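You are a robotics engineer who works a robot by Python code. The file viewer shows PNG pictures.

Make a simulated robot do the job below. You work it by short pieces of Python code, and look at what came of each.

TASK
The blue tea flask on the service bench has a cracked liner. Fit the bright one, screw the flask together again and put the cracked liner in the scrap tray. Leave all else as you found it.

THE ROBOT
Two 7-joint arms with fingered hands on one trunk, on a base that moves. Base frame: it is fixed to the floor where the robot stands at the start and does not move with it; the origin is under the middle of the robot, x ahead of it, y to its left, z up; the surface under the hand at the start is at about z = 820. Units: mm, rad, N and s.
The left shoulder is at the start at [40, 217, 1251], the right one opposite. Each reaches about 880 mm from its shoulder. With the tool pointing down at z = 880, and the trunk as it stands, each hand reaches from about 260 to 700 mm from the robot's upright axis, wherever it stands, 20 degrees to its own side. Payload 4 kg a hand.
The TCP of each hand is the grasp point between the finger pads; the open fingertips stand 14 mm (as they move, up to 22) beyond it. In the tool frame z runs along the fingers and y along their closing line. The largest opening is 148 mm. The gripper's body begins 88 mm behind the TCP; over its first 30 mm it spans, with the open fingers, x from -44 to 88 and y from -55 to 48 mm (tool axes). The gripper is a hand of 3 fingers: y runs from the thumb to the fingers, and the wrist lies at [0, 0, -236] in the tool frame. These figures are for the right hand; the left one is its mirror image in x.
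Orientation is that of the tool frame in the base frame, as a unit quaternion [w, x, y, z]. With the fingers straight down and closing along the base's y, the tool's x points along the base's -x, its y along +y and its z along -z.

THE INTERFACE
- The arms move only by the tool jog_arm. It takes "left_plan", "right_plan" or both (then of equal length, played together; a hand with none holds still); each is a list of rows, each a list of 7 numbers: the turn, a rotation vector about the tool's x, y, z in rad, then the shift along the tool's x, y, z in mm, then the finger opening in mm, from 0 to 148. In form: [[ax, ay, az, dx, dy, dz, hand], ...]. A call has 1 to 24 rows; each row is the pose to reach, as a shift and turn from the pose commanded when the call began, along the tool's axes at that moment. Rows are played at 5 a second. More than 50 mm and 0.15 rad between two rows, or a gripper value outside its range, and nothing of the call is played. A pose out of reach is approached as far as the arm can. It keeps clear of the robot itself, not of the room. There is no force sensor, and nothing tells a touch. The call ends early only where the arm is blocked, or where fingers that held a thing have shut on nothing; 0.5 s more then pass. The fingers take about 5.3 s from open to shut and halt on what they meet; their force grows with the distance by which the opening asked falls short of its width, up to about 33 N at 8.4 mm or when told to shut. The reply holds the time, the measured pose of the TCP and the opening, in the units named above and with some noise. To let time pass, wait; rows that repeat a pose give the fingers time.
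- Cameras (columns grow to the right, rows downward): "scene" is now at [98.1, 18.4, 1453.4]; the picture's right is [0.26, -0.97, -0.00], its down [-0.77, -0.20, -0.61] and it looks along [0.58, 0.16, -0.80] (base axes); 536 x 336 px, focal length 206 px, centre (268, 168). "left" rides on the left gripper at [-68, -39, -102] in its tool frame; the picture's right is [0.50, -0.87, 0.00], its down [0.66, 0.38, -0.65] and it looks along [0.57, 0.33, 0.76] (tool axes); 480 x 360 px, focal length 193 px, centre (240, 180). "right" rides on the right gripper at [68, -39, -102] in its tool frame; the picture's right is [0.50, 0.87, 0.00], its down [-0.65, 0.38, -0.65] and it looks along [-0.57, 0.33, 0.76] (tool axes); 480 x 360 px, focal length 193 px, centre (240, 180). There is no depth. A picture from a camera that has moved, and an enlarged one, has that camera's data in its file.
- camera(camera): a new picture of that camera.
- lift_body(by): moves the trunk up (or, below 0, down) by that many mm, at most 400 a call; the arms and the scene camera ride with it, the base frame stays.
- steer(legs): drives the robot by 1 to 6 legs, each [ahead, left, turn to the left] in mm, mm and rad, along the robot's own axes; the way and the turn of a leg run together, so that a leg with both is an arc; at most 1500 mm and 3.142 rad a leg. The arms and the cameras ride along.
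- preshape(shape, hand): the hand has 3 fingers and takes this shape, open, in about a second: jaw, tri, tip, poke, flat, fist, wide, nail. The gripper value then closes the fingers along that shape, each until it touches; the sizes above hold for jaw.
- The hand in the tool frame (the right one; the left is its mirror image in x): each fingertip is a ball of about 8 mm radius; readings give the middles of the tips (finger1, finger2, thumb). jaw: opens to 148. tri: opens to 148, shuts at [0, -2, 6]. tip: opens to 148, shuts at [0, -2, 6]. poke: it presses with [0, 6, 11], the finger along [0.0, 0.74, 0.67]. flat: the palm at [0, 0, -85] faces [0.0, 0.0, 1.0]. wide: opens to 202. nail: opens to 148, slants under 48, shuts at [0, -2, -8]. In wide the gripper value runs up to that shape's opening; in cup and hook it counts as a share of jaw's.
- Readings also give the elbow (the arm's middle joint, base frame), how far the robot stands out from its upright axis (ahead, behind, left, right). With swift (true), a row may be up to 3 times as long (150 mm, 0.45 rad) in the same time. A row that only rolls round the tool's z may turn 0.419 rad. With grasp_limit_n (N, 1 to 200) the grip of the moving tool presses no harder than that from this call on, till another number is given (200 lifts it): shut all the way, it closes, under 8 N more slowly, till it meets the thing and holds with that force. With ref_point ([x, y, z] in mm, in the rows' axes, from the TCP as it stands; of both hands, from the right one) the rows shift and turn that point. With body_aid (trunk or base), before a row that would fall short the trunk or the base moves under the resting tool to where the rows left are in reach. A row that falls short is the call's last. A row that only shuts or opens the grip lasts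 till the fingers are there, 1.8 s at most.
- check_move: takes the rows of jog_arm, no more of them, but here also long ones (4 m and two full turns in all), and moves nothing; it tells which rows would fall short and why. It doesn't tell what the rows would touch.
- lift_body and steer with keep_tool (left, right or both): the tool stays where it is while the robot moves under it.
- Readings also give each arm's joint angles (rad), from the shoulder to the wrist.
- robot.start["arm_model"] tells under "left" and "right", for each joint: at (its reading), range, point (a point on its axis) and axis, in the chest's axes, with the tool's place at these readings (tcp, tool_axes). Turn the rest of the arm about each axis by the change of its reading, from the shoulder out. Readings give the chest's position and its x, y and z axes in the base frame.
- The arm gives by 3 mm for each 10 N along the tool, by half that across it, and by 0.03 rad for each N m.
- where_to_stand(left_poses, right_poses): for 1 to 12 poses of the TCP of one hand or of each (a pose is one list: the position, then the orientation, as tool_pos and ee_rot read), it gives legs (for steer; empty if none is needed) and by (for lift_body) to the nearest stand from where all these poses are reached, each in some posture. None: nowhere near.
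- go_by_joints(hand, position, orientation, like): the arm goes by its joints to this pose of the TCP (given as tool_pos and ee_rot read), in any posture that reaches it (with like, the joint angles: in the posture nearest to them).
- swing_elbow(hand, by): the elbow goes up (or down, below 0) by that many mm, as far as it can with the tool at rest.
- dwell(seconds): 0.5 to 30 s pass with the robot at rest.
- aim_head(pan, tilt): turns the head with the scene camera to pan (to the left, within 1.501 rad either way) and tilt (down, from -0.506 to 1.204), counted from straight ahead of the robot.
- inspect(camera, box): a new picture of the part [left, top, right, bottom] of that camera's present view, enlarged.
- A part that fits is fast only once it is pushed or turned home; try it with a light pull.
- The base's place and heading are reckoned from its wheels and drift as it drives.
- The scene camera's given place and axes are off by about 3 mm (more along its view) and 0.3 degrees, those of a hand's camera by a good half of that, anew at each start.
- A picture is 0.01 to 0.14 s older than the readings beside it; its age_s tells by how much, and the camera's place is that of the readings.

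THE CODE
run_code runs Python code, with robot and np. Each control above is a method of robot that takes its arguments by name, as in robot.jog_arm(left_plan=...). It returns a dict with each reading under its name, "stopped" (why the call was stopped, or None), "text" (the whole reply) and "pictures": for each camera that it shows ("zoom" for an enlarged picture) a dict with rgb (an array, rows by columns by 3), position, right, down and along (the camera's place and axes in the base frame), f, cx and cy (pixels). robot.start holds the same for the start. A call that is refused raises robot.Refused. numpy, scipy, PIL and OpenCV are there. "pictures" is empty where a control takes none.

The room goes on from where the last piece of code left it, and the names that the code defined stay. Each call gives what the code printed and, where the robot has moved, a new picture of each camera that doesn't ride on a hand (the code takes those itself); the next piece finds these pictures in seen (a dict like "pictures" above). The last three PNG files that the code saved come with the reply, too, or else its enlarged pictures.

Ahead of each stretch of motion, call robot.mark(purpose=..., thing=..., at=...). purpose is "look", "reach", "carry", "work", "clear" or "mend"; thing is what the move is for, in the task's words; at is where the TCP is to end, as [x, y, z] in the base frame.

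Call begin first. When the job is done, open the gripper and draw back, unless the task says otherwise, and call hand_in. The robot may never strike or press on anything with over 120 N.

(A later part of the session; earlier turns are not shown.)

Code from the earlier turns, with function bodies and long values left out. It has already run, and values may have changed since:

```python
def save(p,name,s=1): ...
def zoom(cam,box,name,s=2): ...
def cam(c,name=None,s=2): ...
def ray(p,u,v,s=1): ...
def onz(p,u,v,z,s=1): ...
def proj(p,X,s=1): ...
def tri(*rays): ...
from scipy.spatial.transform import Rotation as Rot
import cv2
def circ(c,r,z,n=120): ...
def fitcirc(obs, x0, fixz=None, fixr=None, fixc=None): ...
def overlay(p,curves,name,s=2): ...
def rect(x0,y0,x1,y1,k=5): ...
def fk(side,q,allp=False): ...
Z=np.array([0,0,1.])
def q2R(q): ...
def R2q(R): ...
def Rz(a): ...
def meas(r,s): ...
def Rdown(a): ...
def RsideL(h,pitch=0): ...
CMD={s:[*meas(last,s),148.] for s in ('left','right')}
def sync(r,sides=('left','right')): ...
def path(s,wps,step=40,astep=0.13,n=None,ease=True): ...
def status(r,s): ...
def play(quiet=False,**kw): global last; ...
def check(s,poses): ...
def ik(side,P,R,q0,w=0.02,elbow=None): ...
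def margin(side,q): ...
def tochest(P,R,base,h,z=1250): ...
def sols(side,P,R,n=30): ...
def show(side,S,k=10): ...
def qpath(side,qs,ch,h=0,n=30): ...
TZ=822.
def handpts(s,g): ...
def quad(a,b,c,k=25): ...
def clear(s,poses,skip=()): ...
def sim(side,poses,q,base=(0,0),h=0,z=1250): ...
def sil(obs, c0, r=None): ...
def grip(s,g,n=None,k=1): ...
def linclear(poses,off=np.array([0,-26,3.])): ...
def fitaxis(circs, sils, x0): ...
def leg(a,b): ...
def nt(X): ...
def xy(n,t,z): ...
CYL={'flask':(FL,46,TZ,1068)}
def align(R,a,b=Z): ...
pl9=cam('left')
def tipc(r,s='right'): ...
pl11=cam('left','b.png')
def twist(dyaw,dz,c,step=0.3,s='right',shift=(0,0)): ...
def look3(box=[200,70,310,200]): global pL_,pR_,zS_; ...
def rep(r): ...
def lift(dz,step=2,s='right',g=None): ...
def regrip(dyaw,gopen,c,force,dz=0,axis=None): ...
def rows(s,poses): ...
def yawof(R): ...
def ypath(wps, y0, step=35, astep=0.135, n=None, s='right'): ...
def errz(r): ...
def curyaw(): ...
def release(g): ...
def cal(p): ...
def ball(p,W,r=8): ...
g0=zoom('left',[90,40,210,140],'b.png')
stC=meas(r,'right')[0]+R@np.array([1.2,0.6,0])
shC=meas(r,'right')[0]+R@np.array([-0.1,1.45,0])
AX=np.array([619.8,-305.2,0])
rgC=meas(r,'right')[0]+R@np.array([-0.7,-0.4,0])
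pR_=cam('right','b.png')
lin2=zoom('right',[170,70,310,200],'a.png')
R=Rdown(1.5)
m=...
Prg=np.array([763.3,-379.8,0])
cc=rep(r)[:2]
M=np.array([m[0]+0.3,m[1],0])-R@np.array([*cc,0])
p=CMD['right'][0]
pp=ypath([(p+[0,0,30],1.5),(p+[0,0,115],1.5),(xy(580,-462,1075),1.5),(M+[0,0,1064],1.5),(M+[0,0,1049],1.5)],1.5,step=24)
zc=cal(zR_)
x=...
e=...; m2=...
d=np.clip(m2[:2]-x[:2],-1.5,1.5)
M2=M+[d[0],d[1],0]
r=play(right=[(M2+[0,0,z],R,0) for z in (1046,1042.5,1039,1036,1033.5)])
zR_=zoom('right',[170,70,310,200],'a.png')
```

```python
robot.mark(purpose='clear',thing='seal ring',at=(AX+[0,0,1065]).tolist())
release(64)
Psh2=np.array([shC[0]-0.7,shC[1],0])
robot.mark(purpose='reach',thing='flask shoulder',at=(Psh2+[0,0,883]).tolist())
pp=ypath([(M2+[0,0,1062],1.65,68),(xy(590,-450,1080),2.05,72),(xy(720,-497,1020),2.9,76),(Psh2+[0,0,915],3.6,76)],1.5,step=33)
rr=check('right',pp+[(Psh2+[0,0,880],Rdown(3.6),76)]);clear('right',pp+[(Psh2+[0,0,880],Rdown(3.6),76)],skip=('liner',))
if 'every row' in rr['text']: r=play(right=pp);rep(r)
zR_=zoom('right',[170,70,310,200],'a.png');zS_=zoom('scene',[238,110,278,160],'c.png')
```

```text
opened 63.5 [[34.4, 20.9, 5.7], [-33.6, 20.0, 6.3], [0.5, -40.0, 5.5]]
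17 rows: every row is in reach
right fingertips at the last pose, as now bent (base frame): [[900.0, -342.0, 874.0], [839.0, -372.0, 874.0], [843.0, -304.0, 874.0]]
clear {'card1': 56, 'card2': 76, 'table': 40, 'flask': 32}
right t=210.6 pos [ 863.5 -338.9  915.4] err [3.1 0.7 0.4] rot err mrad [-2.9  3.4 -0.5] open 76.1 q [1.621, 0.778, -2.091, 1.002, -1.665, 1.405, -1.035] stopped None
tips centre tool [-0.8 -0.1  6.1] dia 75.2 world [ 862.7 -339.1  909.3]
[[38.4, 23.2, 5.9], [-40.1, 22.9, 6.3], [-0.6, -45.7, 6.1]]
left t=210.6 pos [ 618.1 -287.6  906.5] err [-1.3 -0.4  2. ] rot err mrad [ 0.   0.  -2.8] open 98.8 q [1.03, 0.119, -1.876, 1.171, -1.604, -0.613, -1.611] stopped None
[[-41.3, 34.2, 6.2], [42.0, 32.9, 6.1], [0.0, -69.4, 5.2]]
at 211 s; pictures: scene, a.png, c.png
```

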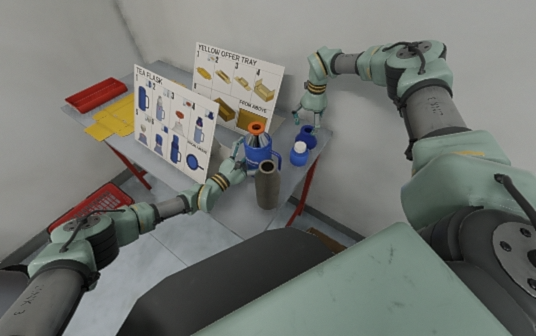

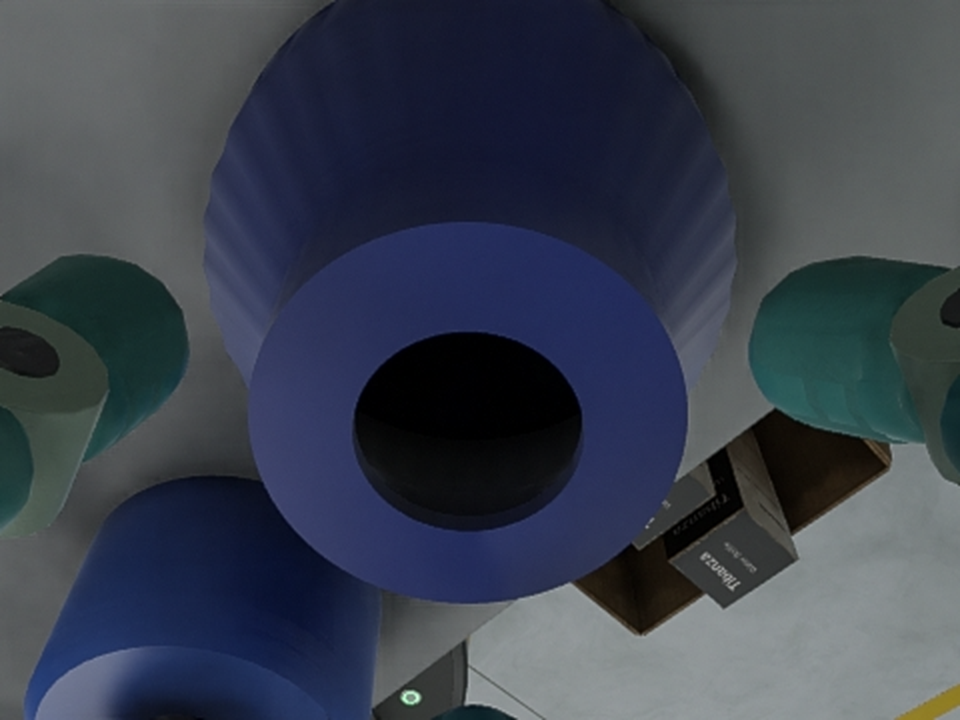

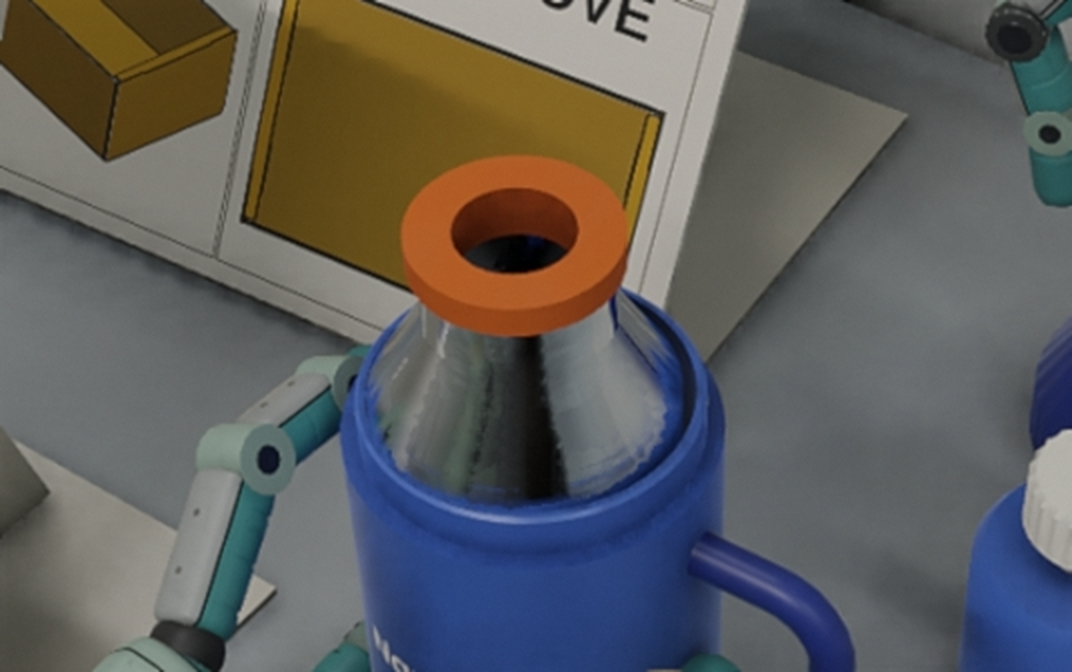

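```python
x,e=fitcirc([(cal(zR_),2,[(248,410),(275,315),(360,245),(468,221),(575,245),(660,317),(688,410),(655,510),(570,580),(468,603),(365,580),(280,508)])],[861,-339,888,31],fixr=31);print(x,e)
r=play(right=ypath([(Psh2+[0,0,883.5],3.6,74)],3.6,step=10));tipc(r)
r=grip('right',0,25);cc=rep(r)[:2];zsh2=meas(r,'right')[0][2]
Y1=5.95;AX=np.array([619.6,-305,0]);M=AX-Rdown(Y1)@np.array([*cc,0])
robot.mark(purpose='carry',thing='flask shoulder',at=(M+[0,0,1043]).tolist())
p=CMD['right'][0]
pp=ypath([(p+[0,0,25],3.65),(p+[0,0,105],3.95),(xy(715,-497,1070),4.4),(xy(580,-445,1128),5.1),(M+[0,0,1112],5.6),(M+[0,0,1056],Y1)],3.6,step=28)
rr=check('right',pp+[(M+[0,0,1035],Rdown(Y1),0)])
if 'every row' in rr['text']: r=play(right=pp);rep(r)
look3([225,85,290,165])
```

```text
[ 860.3 -341.1  886.2   31. ] 0.15
right t=211.8 pos [ 860.  -339.8  884.6] err [-0.4 -0.2  1.1] rot err mrad [-2.9  3.4 -0.5] open 74.0 q [1.552, 0.763, -2.073, 0.963, -1.653, 1.351, -1.031] stopped None
tips centre tool [-0.2  0.2  6.4] dia 73.8 world [ 859.9 -340.1  878.2]
right t=213.3 pos [ 860.8 -340.3  883.5] err [ 0.4 -0.7  0. ] rot err mrad [-2.9  3.4 -0.5] open 56.8 q [1.55, 0.763, -2.072, 0.965, -1.653, 1.349, -1.028] stopped None
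[[30.0, 17.3, 5.0], [-30.2, 18.7, 4.5], [0.0, -33.2, 4.7]]
tips centre tool [-0.5  1.3  4.7] dia 52.9 world [ 860.9 -341.7  878.8]
[[30.0, 17.3, 5.0], [-30.2, 18.7, 4.5], [0.0, -33.2, 4.7]]
left t=213.3 pos [ 618.2 -287.6  906.5] err [-1.2 -0.4  2. ] rot err mrad [ 1.5 -1.3 -4.3] open 98.8 q [1.03, 0.119, -1.876, 1.171, -1.604, -0.613, -1.611] stopped None
[[-43.0, 33.9, 6.0], [42.0, 32.9, 6.1], [0.0, -69.4, 5.2]]
20 rows: every row is in reach
right fingertips at the last pose, as now bent (base frame): [[597.0, -279.0, 1030.0], [655.0, -298.0, 1030.0], [608.0, -338.0, 1030.0]]
right t=217.9 pos [ 619.7 -306.5 1057.9] err [ 1.  -0.5  1.9] rot err mrad [-1.6  2.3 -0.4] open 56.7 q [1.983, 0.581, -2.096, 1.607, -1.674, 1.525, -2.702] stopped None
tips centre tool [-1.5  1.8  4.8] dia 54.1 world [ 621.7 -305.3 1053.1]
[[30.0, 17.3, 5.0], [-32.5, 18.1, 4.8], [0.0, -33.2, 4.7]]
left t=217.9 pos [ 618.2 -287.6  906.5] err [-1.2 -0.4  2. ] rot err mrad [ 0.1 -1.4 -2.9] open 98.8 q [1.03, 0.117, -1.876, 1.169, -1.604, -0.611, -1.611] stopped None
[[-43.0, 33.9, 6.0], [42.0, 32.9, 6.1], [0.0, -69.4, 5.2]]
at 218 s; pictures: scene, a.png, b.png, c.png
```

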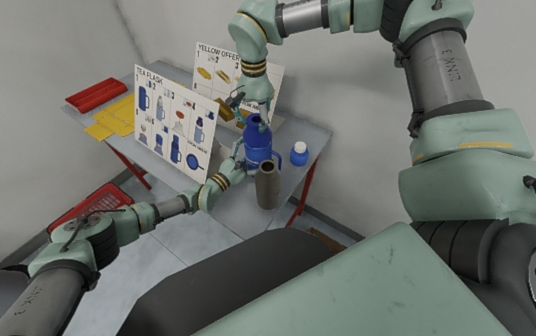

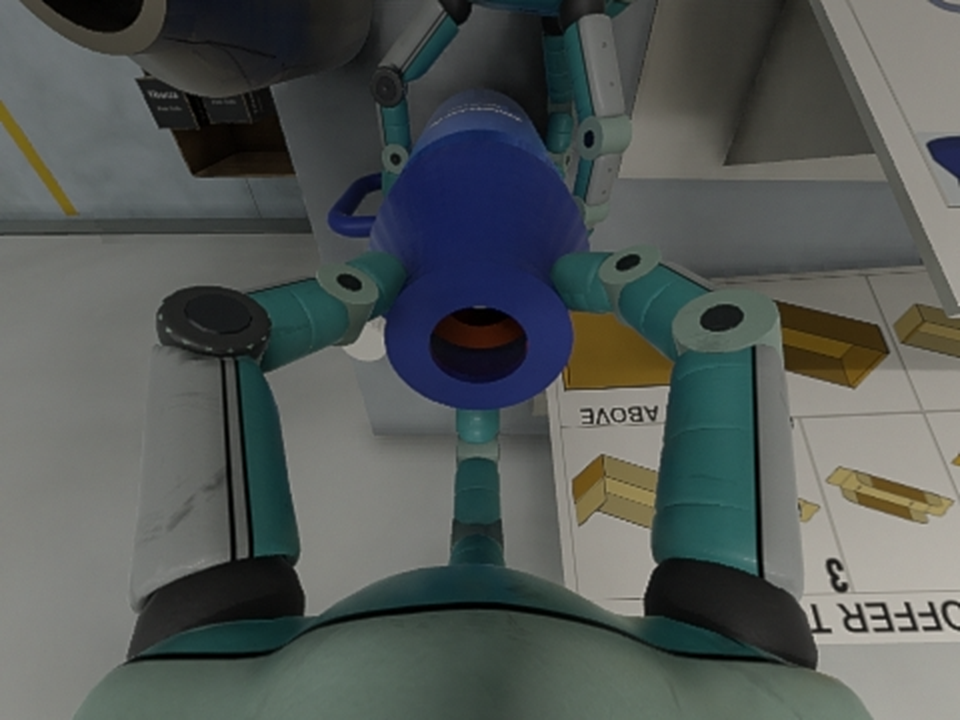

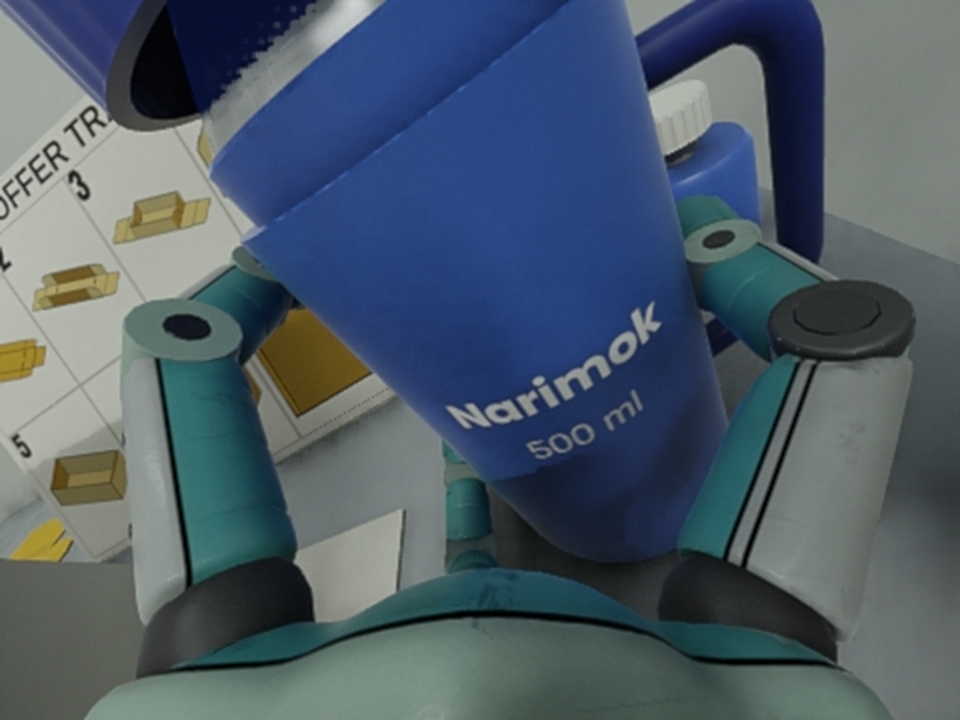

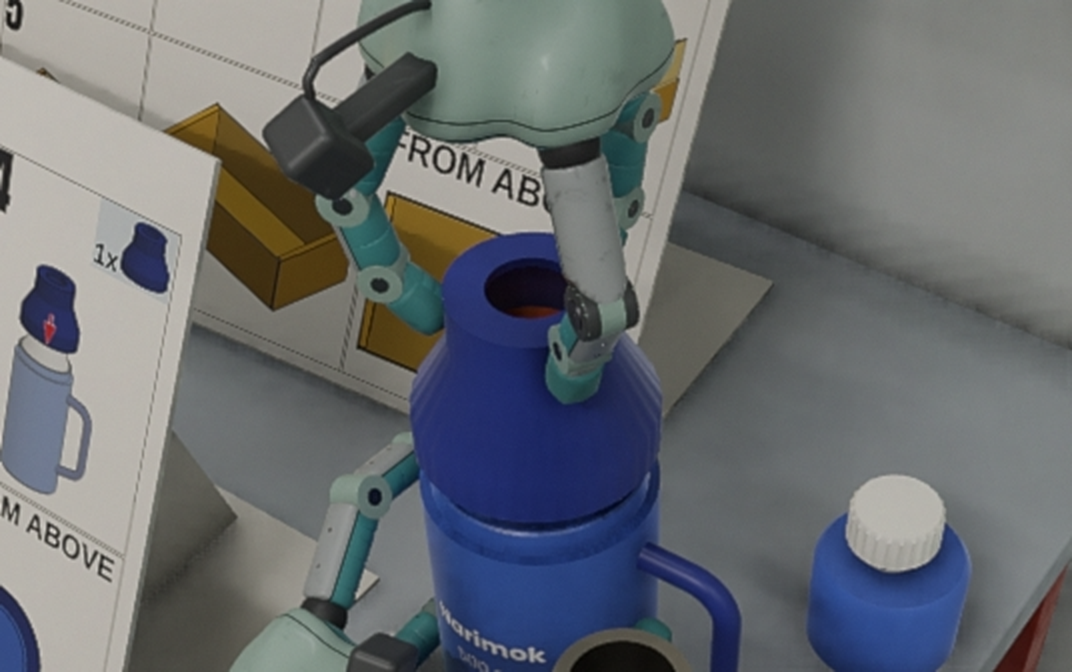

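```python
zL_=zoom('left',[40,0,200,135],'b.png');zR_=zoom('right',[170,35,310,210],'a.png')
for nme,pt,r_ in [('shoulder',(106,105),46),('body',(243,243),46)]:
    o,d=ray(pL_,*pt,2);n=np.array([-d[1],d[0]]);n/=np.linalg.norm(n);print(nme,abs((AX[:2]-o[:2])@n),tri((o,d),(AX,Z))[0][2])
print(fitcirc([(zS_,2,[(416,452),(445,492),(490,517),(540,523),(590,513),(630,490),(658,447)])],[624,-310,993,46],fixz=993),fitcirc([(zS_,2,[(424,503),(455,542),(500,562),(545,566),(595,555),(635,530),(657,495)])],[624,-310,969,46],fixz=969))
print(fitcirc([(cal(pR_),2,[(385,335),(400,293),(440,266),(478,260),(520,267),(558,294),(572,337),(555,378),(515,403),(478,408),(440,402),(402,377)])],[620,-305,1060,31],fixr=31))
```

```text
shoulder 43.04675434687123 994.6377150573462
body 43.5861084492887 968.1645237378549
(array([ 622.9, -311.7,  993. ,   45.8]), 0.35) (array([ 623.4, -311.2,  969. ,   46.2]), 0.06)
(array([ 622.5, -304.8, 1058.3,   31. ]), 0.12)
at 218 s; pictures: b.png, a.png
```

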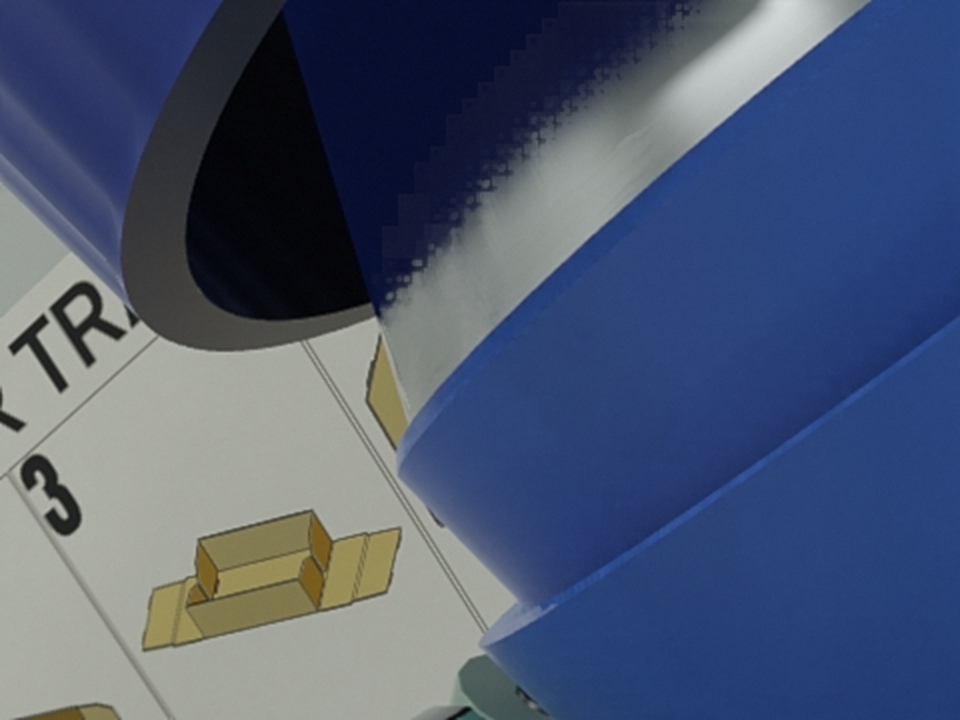

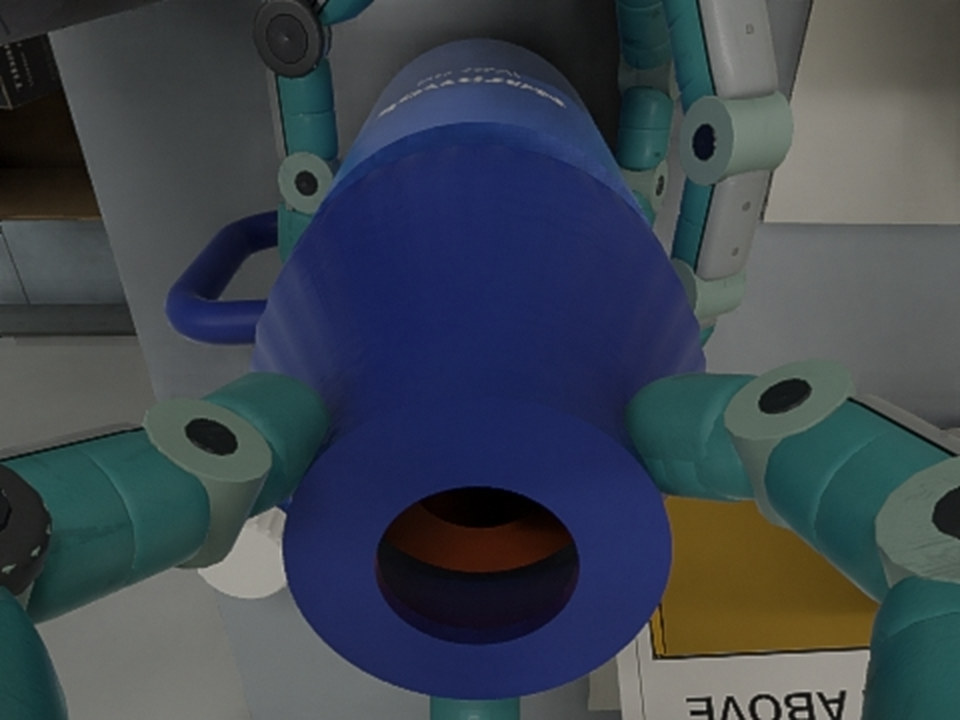

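```python
R=CMD['right'][1];M=M+[0.5,0.6,0]
r=play(right=[(M+[0,0,z],R,0) for z in (1051,1046,1042,1038.5)]);cc=rep(r)[:2]
pL0=cam('left','a.png')
robot.mark(purpose='work',thing='flask shoulder',at=(M+[0,0,1033]).tolist())
if meas(r,'right')[0][2]<1043:
    r=play(right=twist(-5.5,-4.4,[-1,1.5],0.3));rep(r)
pL_=cam('left','b.png');zR_=zoom('right',[170,70,310,200],'c.png')
```

```text
right t=219.1 pos [ 619.2 -305.3 1044.7] err [-0.   0.1  6.2] rot err mrad [ 1.6 -2.3  1.6] open 56.7 q [1.955, 0.576, -2.098, 1.606, -1.688, 1.501, -2.683] stopped None
tips centre tool [-1.5  1.8  4.8] dia 54.1 world [ 621.2 -304.  1039.9]
[[30.0, 17.3, 5.0], [-32.5, 18.1, 4.8], [0.0, -33.2, 4.7]]
left t=219.1 pos [ 618.1 -288.2  905. ] err [-1.3 -1.   0.5] rot err mrad [ 1.4  0.1 -1.4] open 98.8 q [1.03, 0.115, -1.876, 1.166, -1.604, -0.611, -1.613] stopped None
[[-42.3, 34.6, 6.0], [42.0, 32.9, 6.1], [0.0, -69.4, 5.2]]
at 219 s; pictures: scene, a.png, b.png, c.png
```

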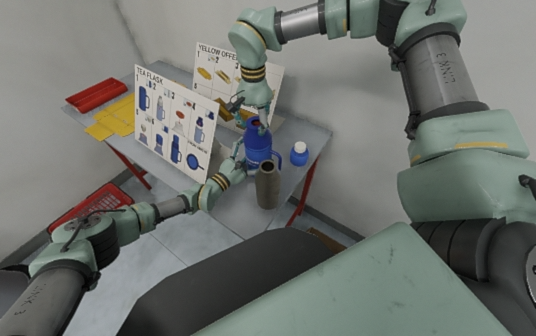

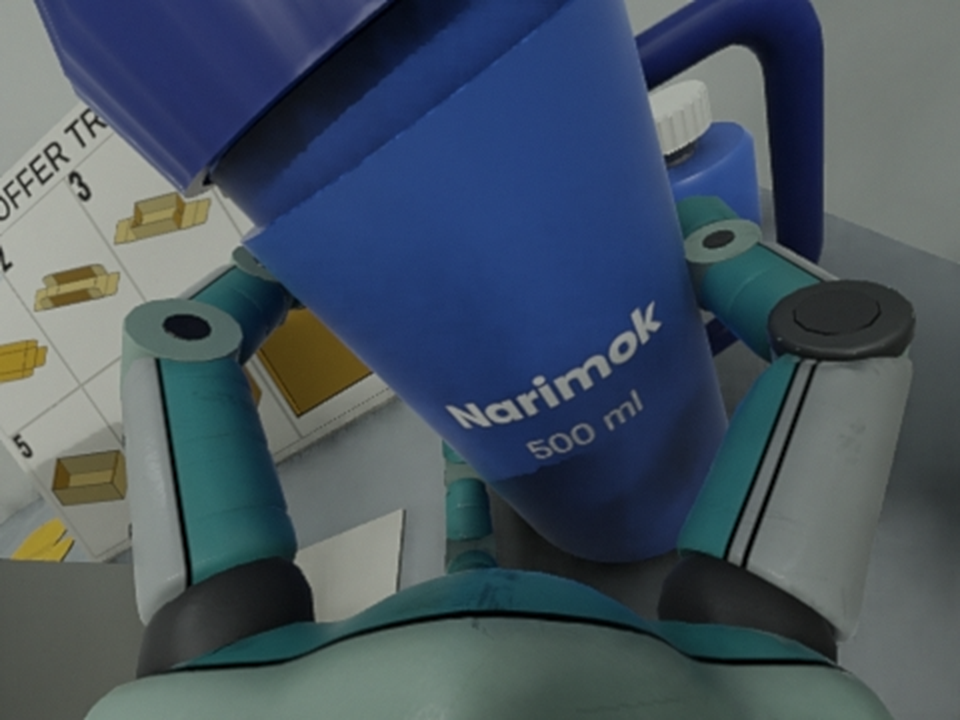

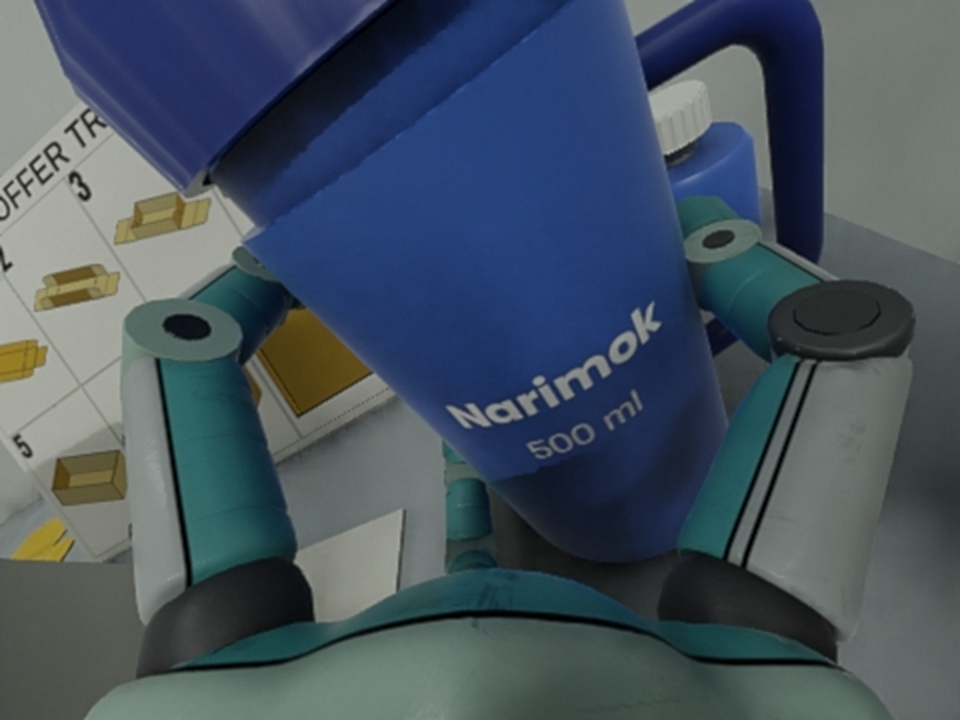

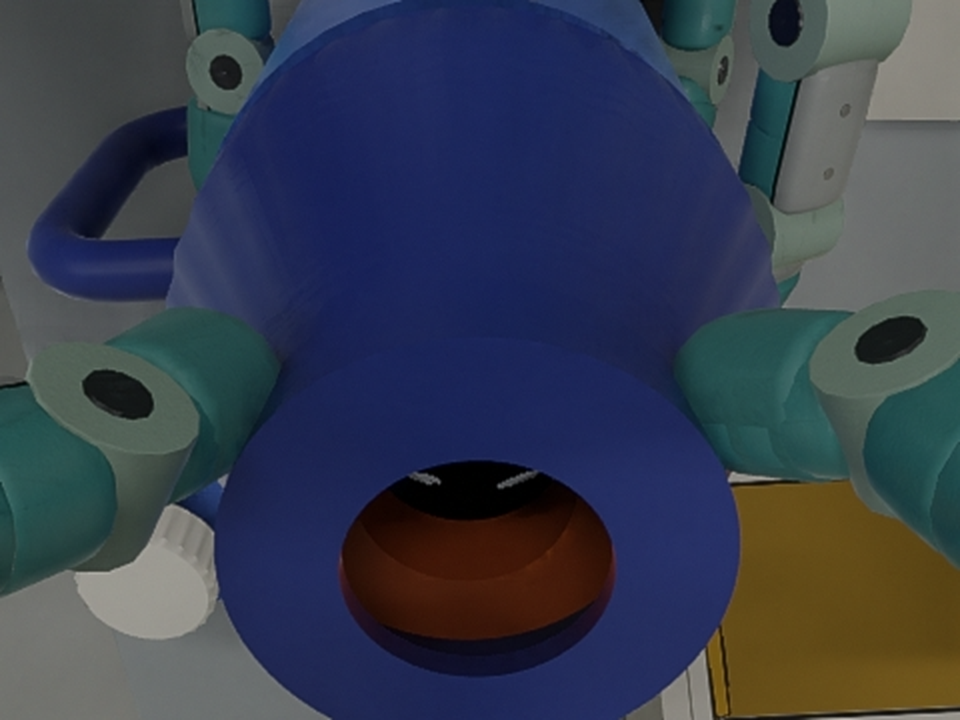

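```python
r=play(right=twist(-2.4,0.5,[-1.2,1.6],0.24));rep(r)
pL_=cam('left','b.png');zR_=zoom('right',[170,70,310,200],'c.png')
```

```text
right t=221.7 pos [ 621.8 -301.8 1039.6] err [0.4 0.6 0.6] rot err mrad [-5.9 -1.2  6.8] open 56.7 q [1.876, 0.602, -1.983, 1.592, -1.796, 1.599, -0.316] stopped None
tips centre tool [-1.5  1.8  4.8] dia 54.1 world [ 621.2 -304.1 1034.8]
[[30.0, 17.3, 5.0], [-32.5, 18.1, 4.8], [0.0, -33.2, 4.7]]
left t=221.7 pos [ 618.4 -287.7  905.4] err [-1.  -0.5  0.9] rot err mrad [-2.7 -1.6 -2.9] open 98.5 q [1.031, 0.117, -1.878, 1.169, -1.606, -0.611, -1.604] stopped None
[[-42.3, 34.6, 6.0], [42.0, 32.9, 6.1], [0.0, -69.4, 5.2]]
at 222 s; pictures: scene, b.png, c.png
```

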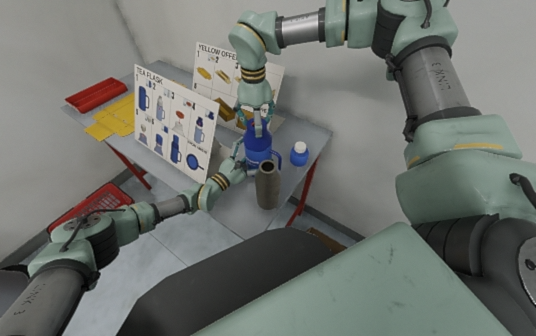

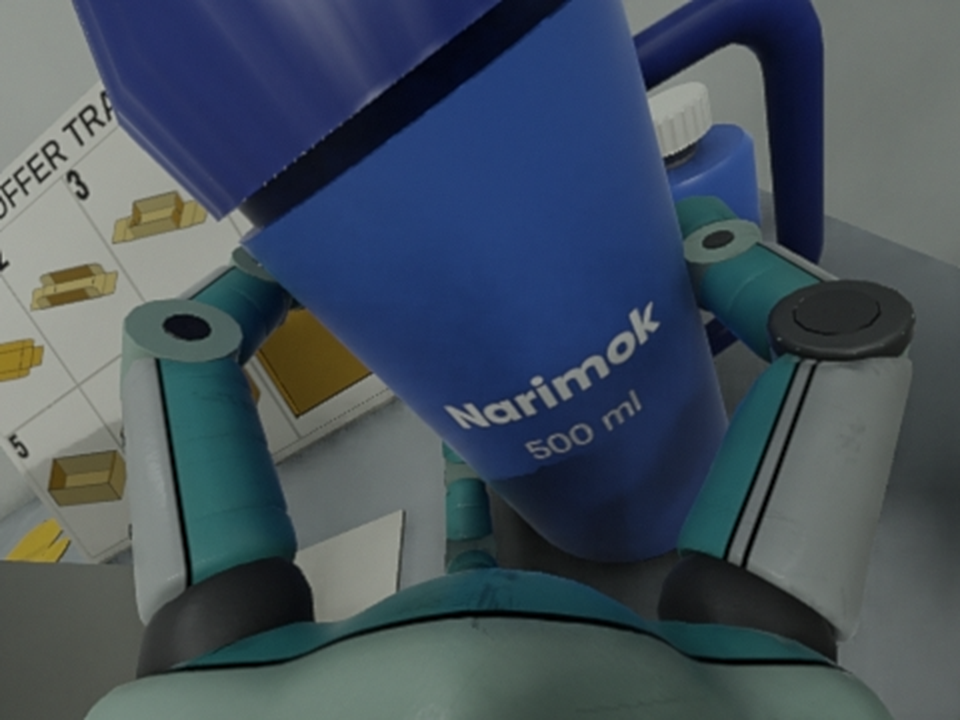

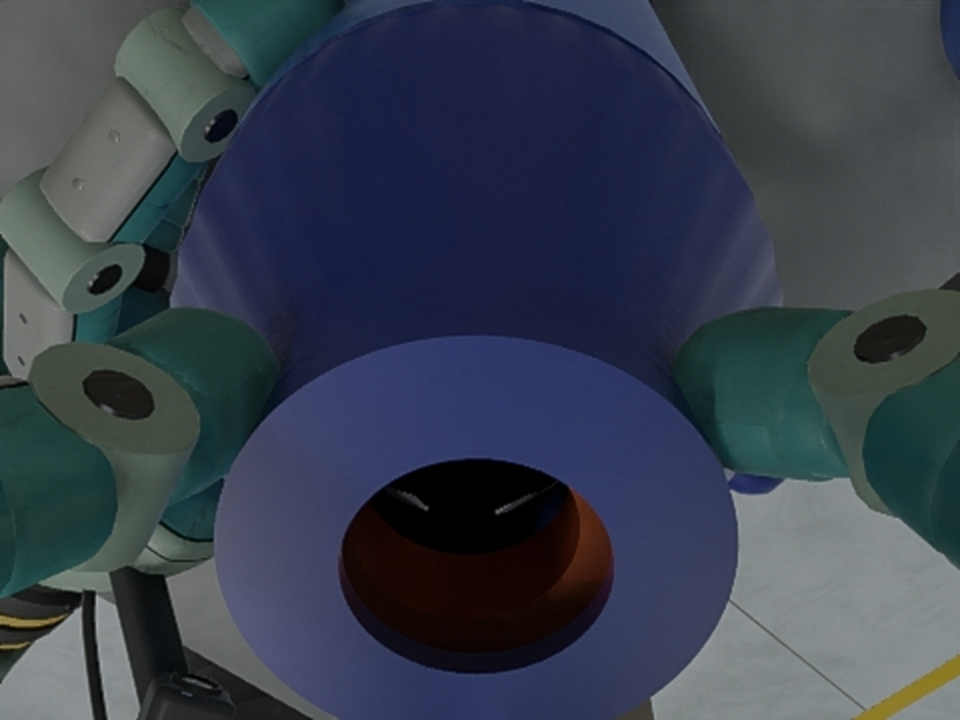

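```python
r=play(right=twist(-3.1,-3.2,[-1.2,1.6],0.31));rep(r)
g1=zoom('left',[90,40,210,140],'b.png');zR_=zoom('right',[170,70,310,200],'c.png')
```

```text
right t=224.4 pos [ 621.  -305.8 1036.1] err [0.5 0.5 0.3] rot err mrad [ 1.9  0.4 -0.3] open 56.7 q [1.74, 0.646, -1.759, 1.613, -1.998, 1.782, 2.754] stopped None
tips centre tool [-0.8  1.4  4.9] dia 53.3 world [ 621.1 -304.1 1031.2]
[[30.0, 17.3, 5.0], [-30.8, 18.8, 5.1], [0.0, -33.2, 4.7]]
left t=224.4 pos [ 618.1 -287.7  905. ] err [-1.3 -0.5  0.5] rot err mrad [ 0.   0.  -5.7] open 98.5 q [1.033, 0.119, -1.876, 1.173, -1.604, -0.609, -1.609] stopped None
[[-42.3, 34.6, 6.0], [42.0, 32.9, 6.1], [0.0, -69.4, 5.2]]
at 224 s; pictures: scene, b.png, c.png
```

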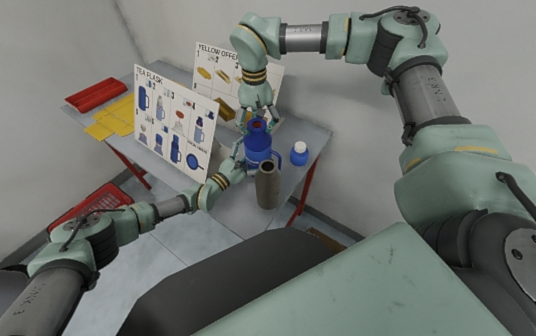

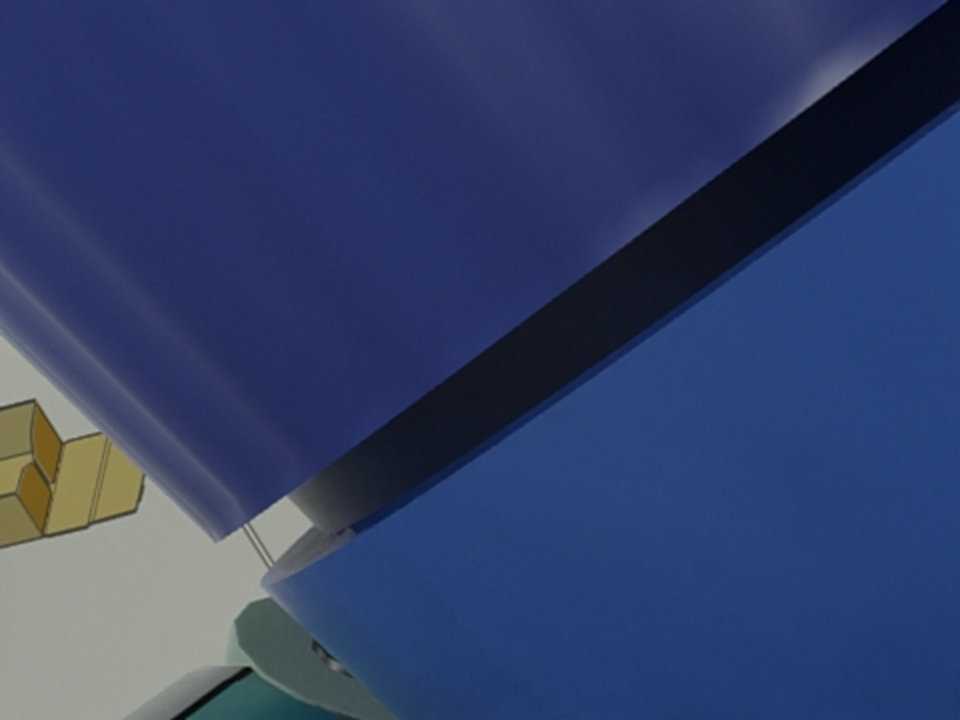

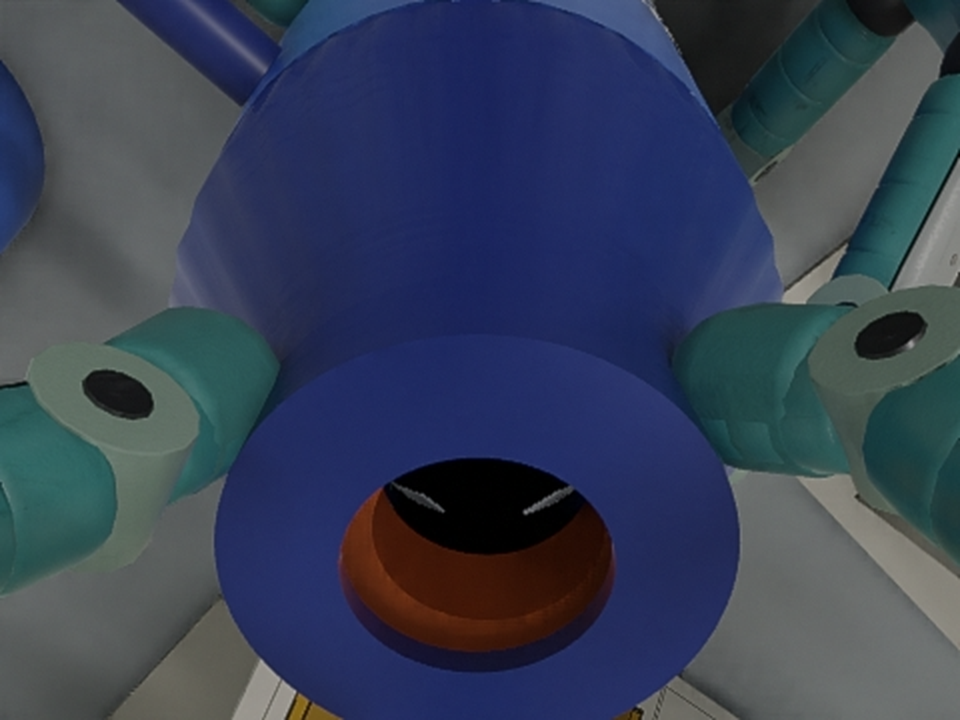

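```python
AX=np.array([620.3,-304.8,0])
r=regrip(5.5,76,[-1,1.5],30,dz=1.5,axis=AX);cc=rep(r)[:2]
r=play(right=twist(-4.0,-2.8,cc,0.31));rep(r)
g1=zoom('left',[90,40,210,140],'b.png');zR_=zoom('right',[170,70,310,200],'c.png')
```

```text
opened 75.7
right t=231.3 pos [ 620.  -306.8 1037. ] err [-0.3 -2.  -0.3] rot err mrad [-5.9  1.  -2.4] open 57.5 q [1.939, 0.581, -2.091, 1.606, -1.698, 1.503, -2.679] stopped None
[[28.4, 16.6, 4.9], [-31.7, 19.3, 5.8], [-0.2, -34.6, 4.7]]
tips centre tool [-2.4  0.2  5.1] dia 53.8 world [ 622.4 -307.4 1031.9]
[[28.4, 16.6, 4.9], [-31.7, 19.3, 5.8], [-0.2, -34.6, 4.7]]
left t=231.3 pos [ 618.4 -288.   905.1] err [-1.  -0.8  0.6] rot err mrad [ 1.4  0.1 -1.4] open 98.5 q [1.03, 0.117, -1.874, 1.173, -1.6, -0.607, -1.618] stopped None
[[-42.3, 34.6, 6.0], [42.0, 32.9, 6.1], [0.0, -69.4, 5.2]]
right t=234.6 pos [ 623.2 -307.6 1035.5] err [-0.6 -0.   1. ] rot err mrad [ 2.2  3.3 12.3] open 56.9 q [1.822, 0.639, -1.899, 1.618, -1.876, 1.653, 1.278] stopped None
tips centre tool [0.1 0.5 5.3] dia 54.1 world [ 622.8 -307.8 1030.2]
[[31.9, 15.2, 5.2], [-29.2, 19.8, 6.0], [-0.2, -34.6, 4.7]]
left t=234.6 pos [ 620.  -288.6  906.1] err [ 0.6 -1.4  1.6] rot err mrad [  2.8   0.1 -14.1] open 98.4 q [1.037, 0.113, -1.887, 1.162, -1.618, -0.616, -1.59] stopped None
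[[-42.3, 34.6, 6.0], [42.0, 32.9, 6.1], [-0.5, -69.6, 4.3]]
at 235 s; pictures: scene, b.png, c.png
```

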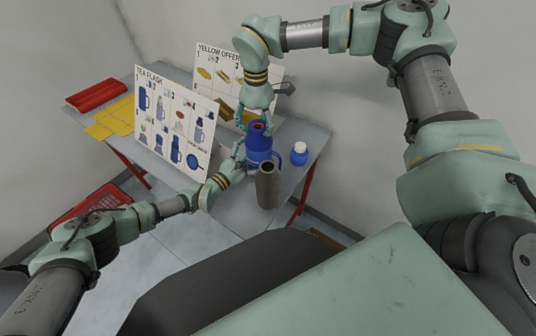

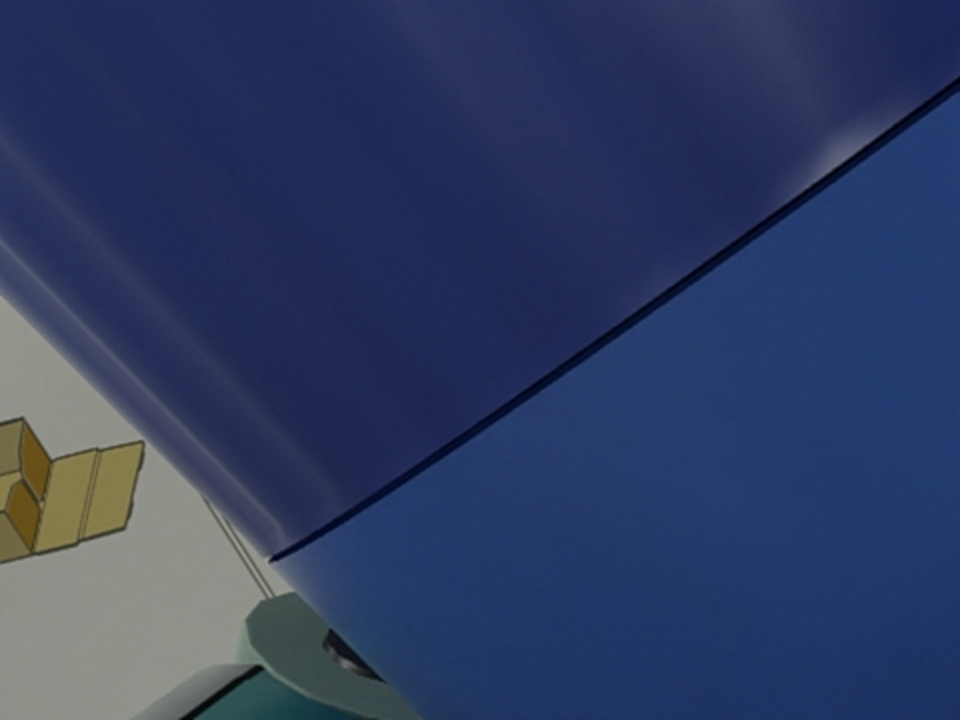

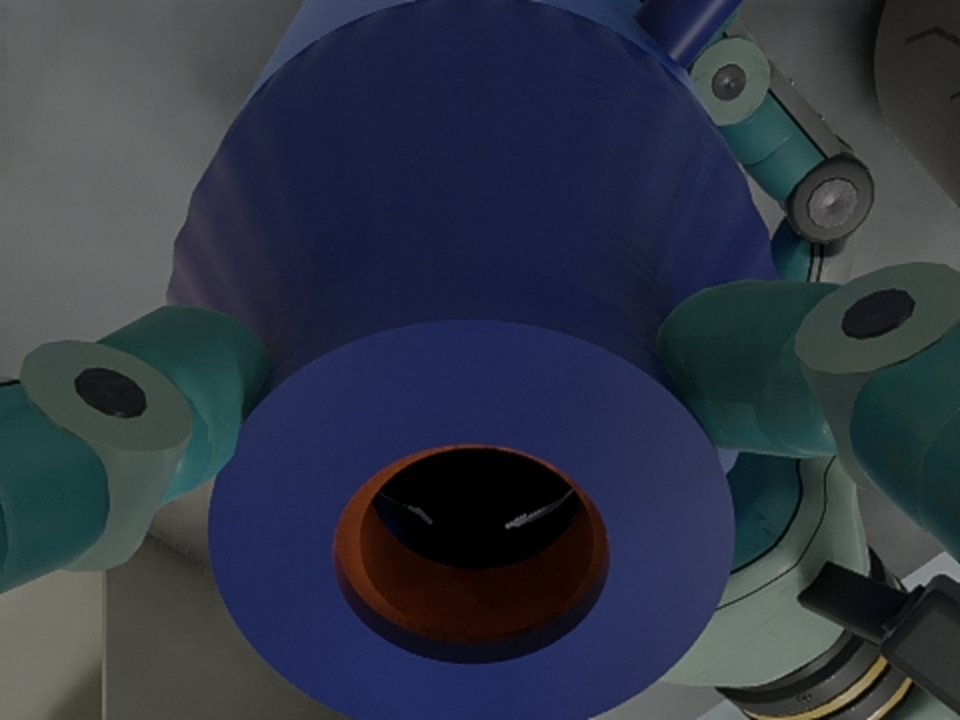

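```python
def yawerr(r,s='right'): return Rot.from_matrix(meas(r,s)[1]@CMD[s][1].T).as_rotvec()[2]*1000
def gappx(p):
    im=p['rgb'].astype(float)[...,2];out=[]
    for u in range(250,400,5):
        col=im[:,u];v=int(np.argmin(cv2.GaussianBlur(col[:,None],(1,5),0)[40:300,0]))+40
        up=col[v-12:v-7].mean();dn=col[v+8:v+13].mean()
        out.append(((up-col[v-6:v]).sum()/up+(dn-col[v:v+7]).sum()/dn))
    return round(float(np.mean(out)),2)
print('tight ref',gappx(g0),'now',gappx(g1))
for i in range(4):
    r=play(right=twist(-0.14,-0.1,cc,0.07),quiet=True);g1=zoom('left',[90,40,210,140],'b.png')
    print(round(yawerr(r)),round(yawerr(r,'left')),gappx(g1),r['right_fingertips'],r['stopped'])
    if yawerr(r)>30 or yawerr(r,'left')<-28: break
pL_=cam('left','a.png');zR_=zoom('right',[170,70,310,200],'c.png')
```

```text
tight ref 2.42 now 4.03
19 -17 2.83 [[29.8, 14.8, 5.0], [-29.7, 19.2, 5.3], [-0.2, -34.6, 4.7]] None
25 -24 2.3 [[29.8, 14.8, 5.0], [-29.7, 19.2, 5.3], [-0.2, -34.6, 4.7]] None
27 -30 2.49 [[30.5, 15.1, 5.6], [-29.7, 19.2, 5.3], [-0.2, -34.6, 4.7]] None
at 238 s; pictures: scene, b.png, a.png, c.png
```

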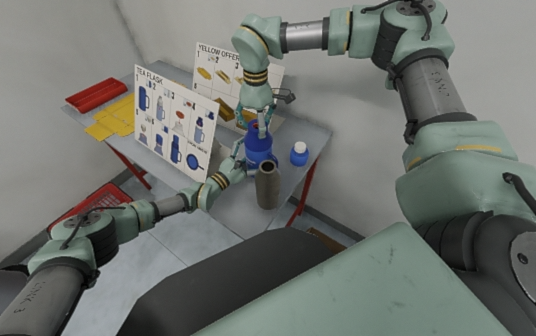

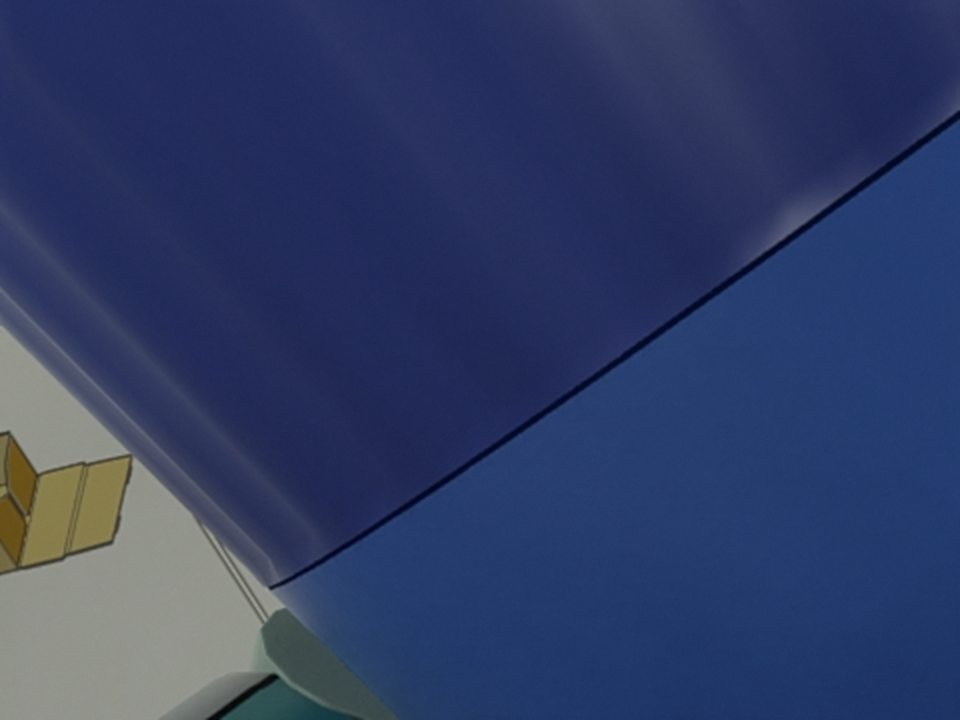

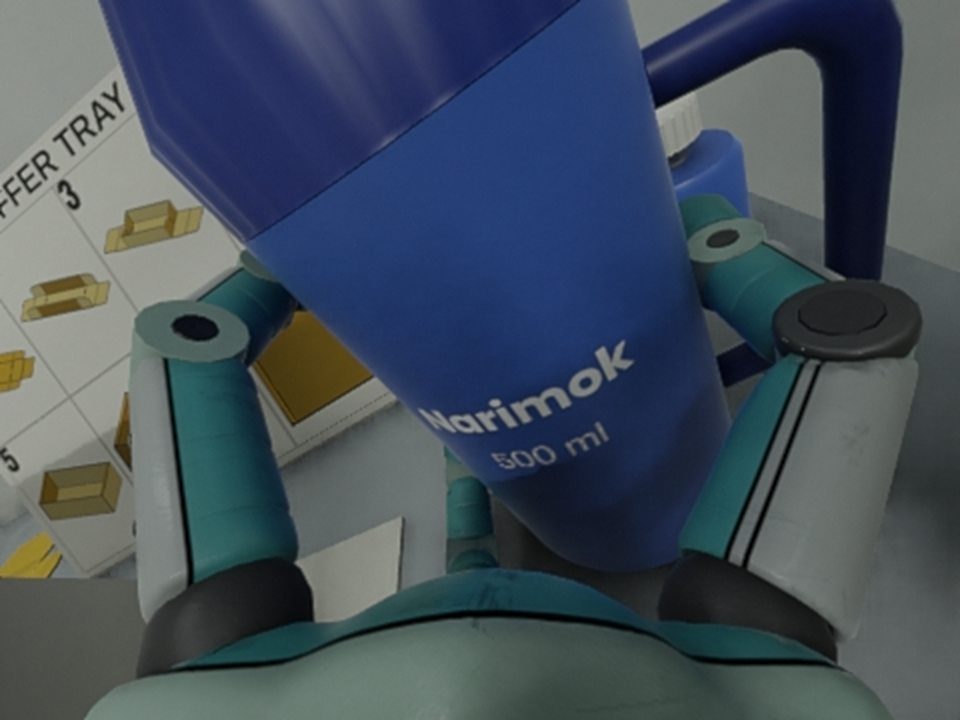

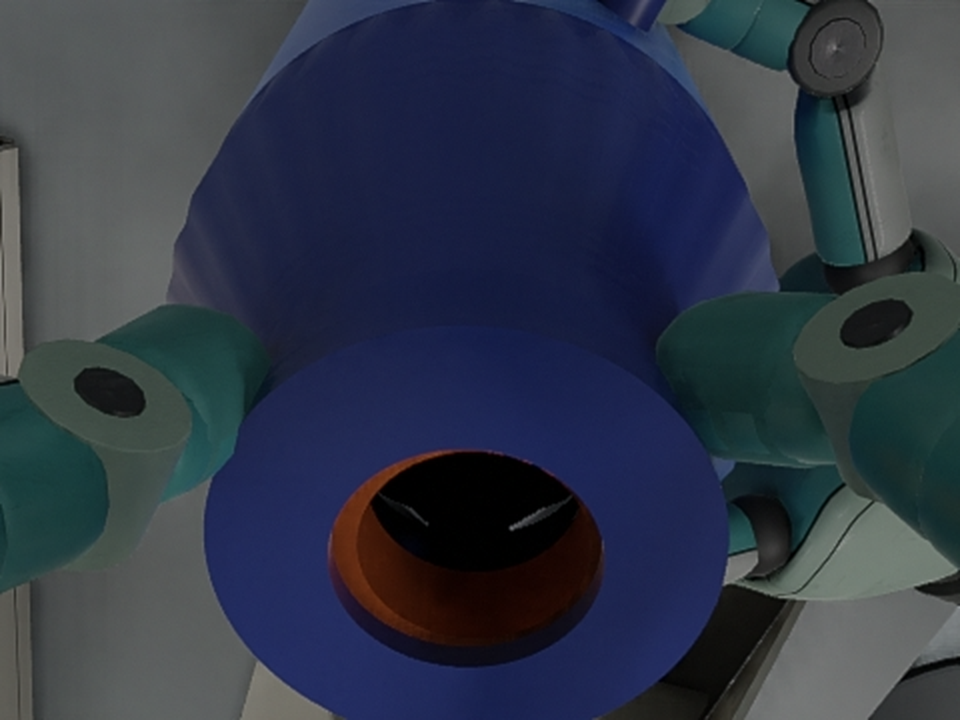

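```python
def gapfull(p):
    im=p['rgb'].astype(float)[...,2];out=[]
    for u in range(200,270):
        v0=int(round(120-(u-122)*0.73));lo=max(v0-10,6);col=im[:,u];v=int(np.argmin((col-0.5*(np.roll(col,3)+np.roll(col,-3)))[lo:v0+10]))+lo
        up=col[v-5:v-2].mean();dn=col[v+3:v+6].mean();out.append((min(up,dn)-col[v])/min(up,dn))
    return round(float(np.mean(out)),3)
print('orig',gapfull(pl11),gapfull(pl9),'now',gapfull(pL_))
robot.mark(purpose='clear',thing='flask shoulder',at=(AX+[0,0,1068]).tolist())
release(76)
y=curyaw();p=CMD['right'][0];Pst2=np.array([stC[0]-0.5,stC[1]-0.3,0])
robot.mark(purpose='reach',thing='flask stopper',at=(Pst2+[0,0,899]).tolist())
pp=ypath([(p+[0,0,30],y+0.15,74),(xy(580,-462,1078),y+0.6,64),(Pst2+[0,0,1020],2.9,58),(Pst2+[0,0,928],3.6,56)],y,step=33)
rr=check('right',pp+[(Pst2+[0,0,850],Rdown(3.6),76)]);CYL['flask']=(AX,46,TZ,1055);clear('right',[(Pst2+[0,0,850],Rdown(3.6),84)],skip=('liner',))
if 'every row' in rr['text']: r=play(right=pp);rep(r)
zR_=zoom('right',[170,70,310,200],'a.png');zsA2=zoom('scene',[238,105,278,140],'c.png');pL_=cam('left','b.png');print(gapfull(pL_))
```

```text
orig 0.15 0.157 now 0.155
opened 75.8 [[39.9, 22.8, 5.4], [-39.4, 22.6, 6.6], [0.0, -46.6, 5.9]]
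17 rows: every row is in reach
right fingertips at the last pose, as now bent (base frame): [[809.0, -382.0, 844.0], [738.0, -417.0, 844.0], [743.0, -338.0, 844.0]]
clear {'card1': 206, 'card2': 78, 'table': 10, 'flask': 63}
right t=243.0 pos [ 761.9 -380.3  927.3] err [-0.7 -1.  -0.7] rot err mrad [-2.9  3.4 -4.4] open 57.4 q [1.735, 0.902, -2.114, 1.576, -1.85, 1.368, -0.553] stopped None
tips centre tool [-0.2 -0.1  5.6] dia 55.1 world [ 761.6 -380.3  921.7]
[[30.7, 17.4, 5.6], [-30.9, 17.9, 5.9], [0.6, -35.7, 5.2]]
left t=243.0 pos [ 618.9 -289.2  906.7] err [-0.5 -2.   2.2] rot err mrad [ 0.2 -4.2 -2.9] open 97.2 q [1.031, 0.119, -1.876, 1.173, -1.604, -0.613, -1.609] stopped None
[[-41.5, 32.9, 6.3], [41.2, 33.2, 5.7], [-0.2, -70.6, 4.6]]
0.161
at 243 s; pictures: scene, a.png, c.png, b.png
```

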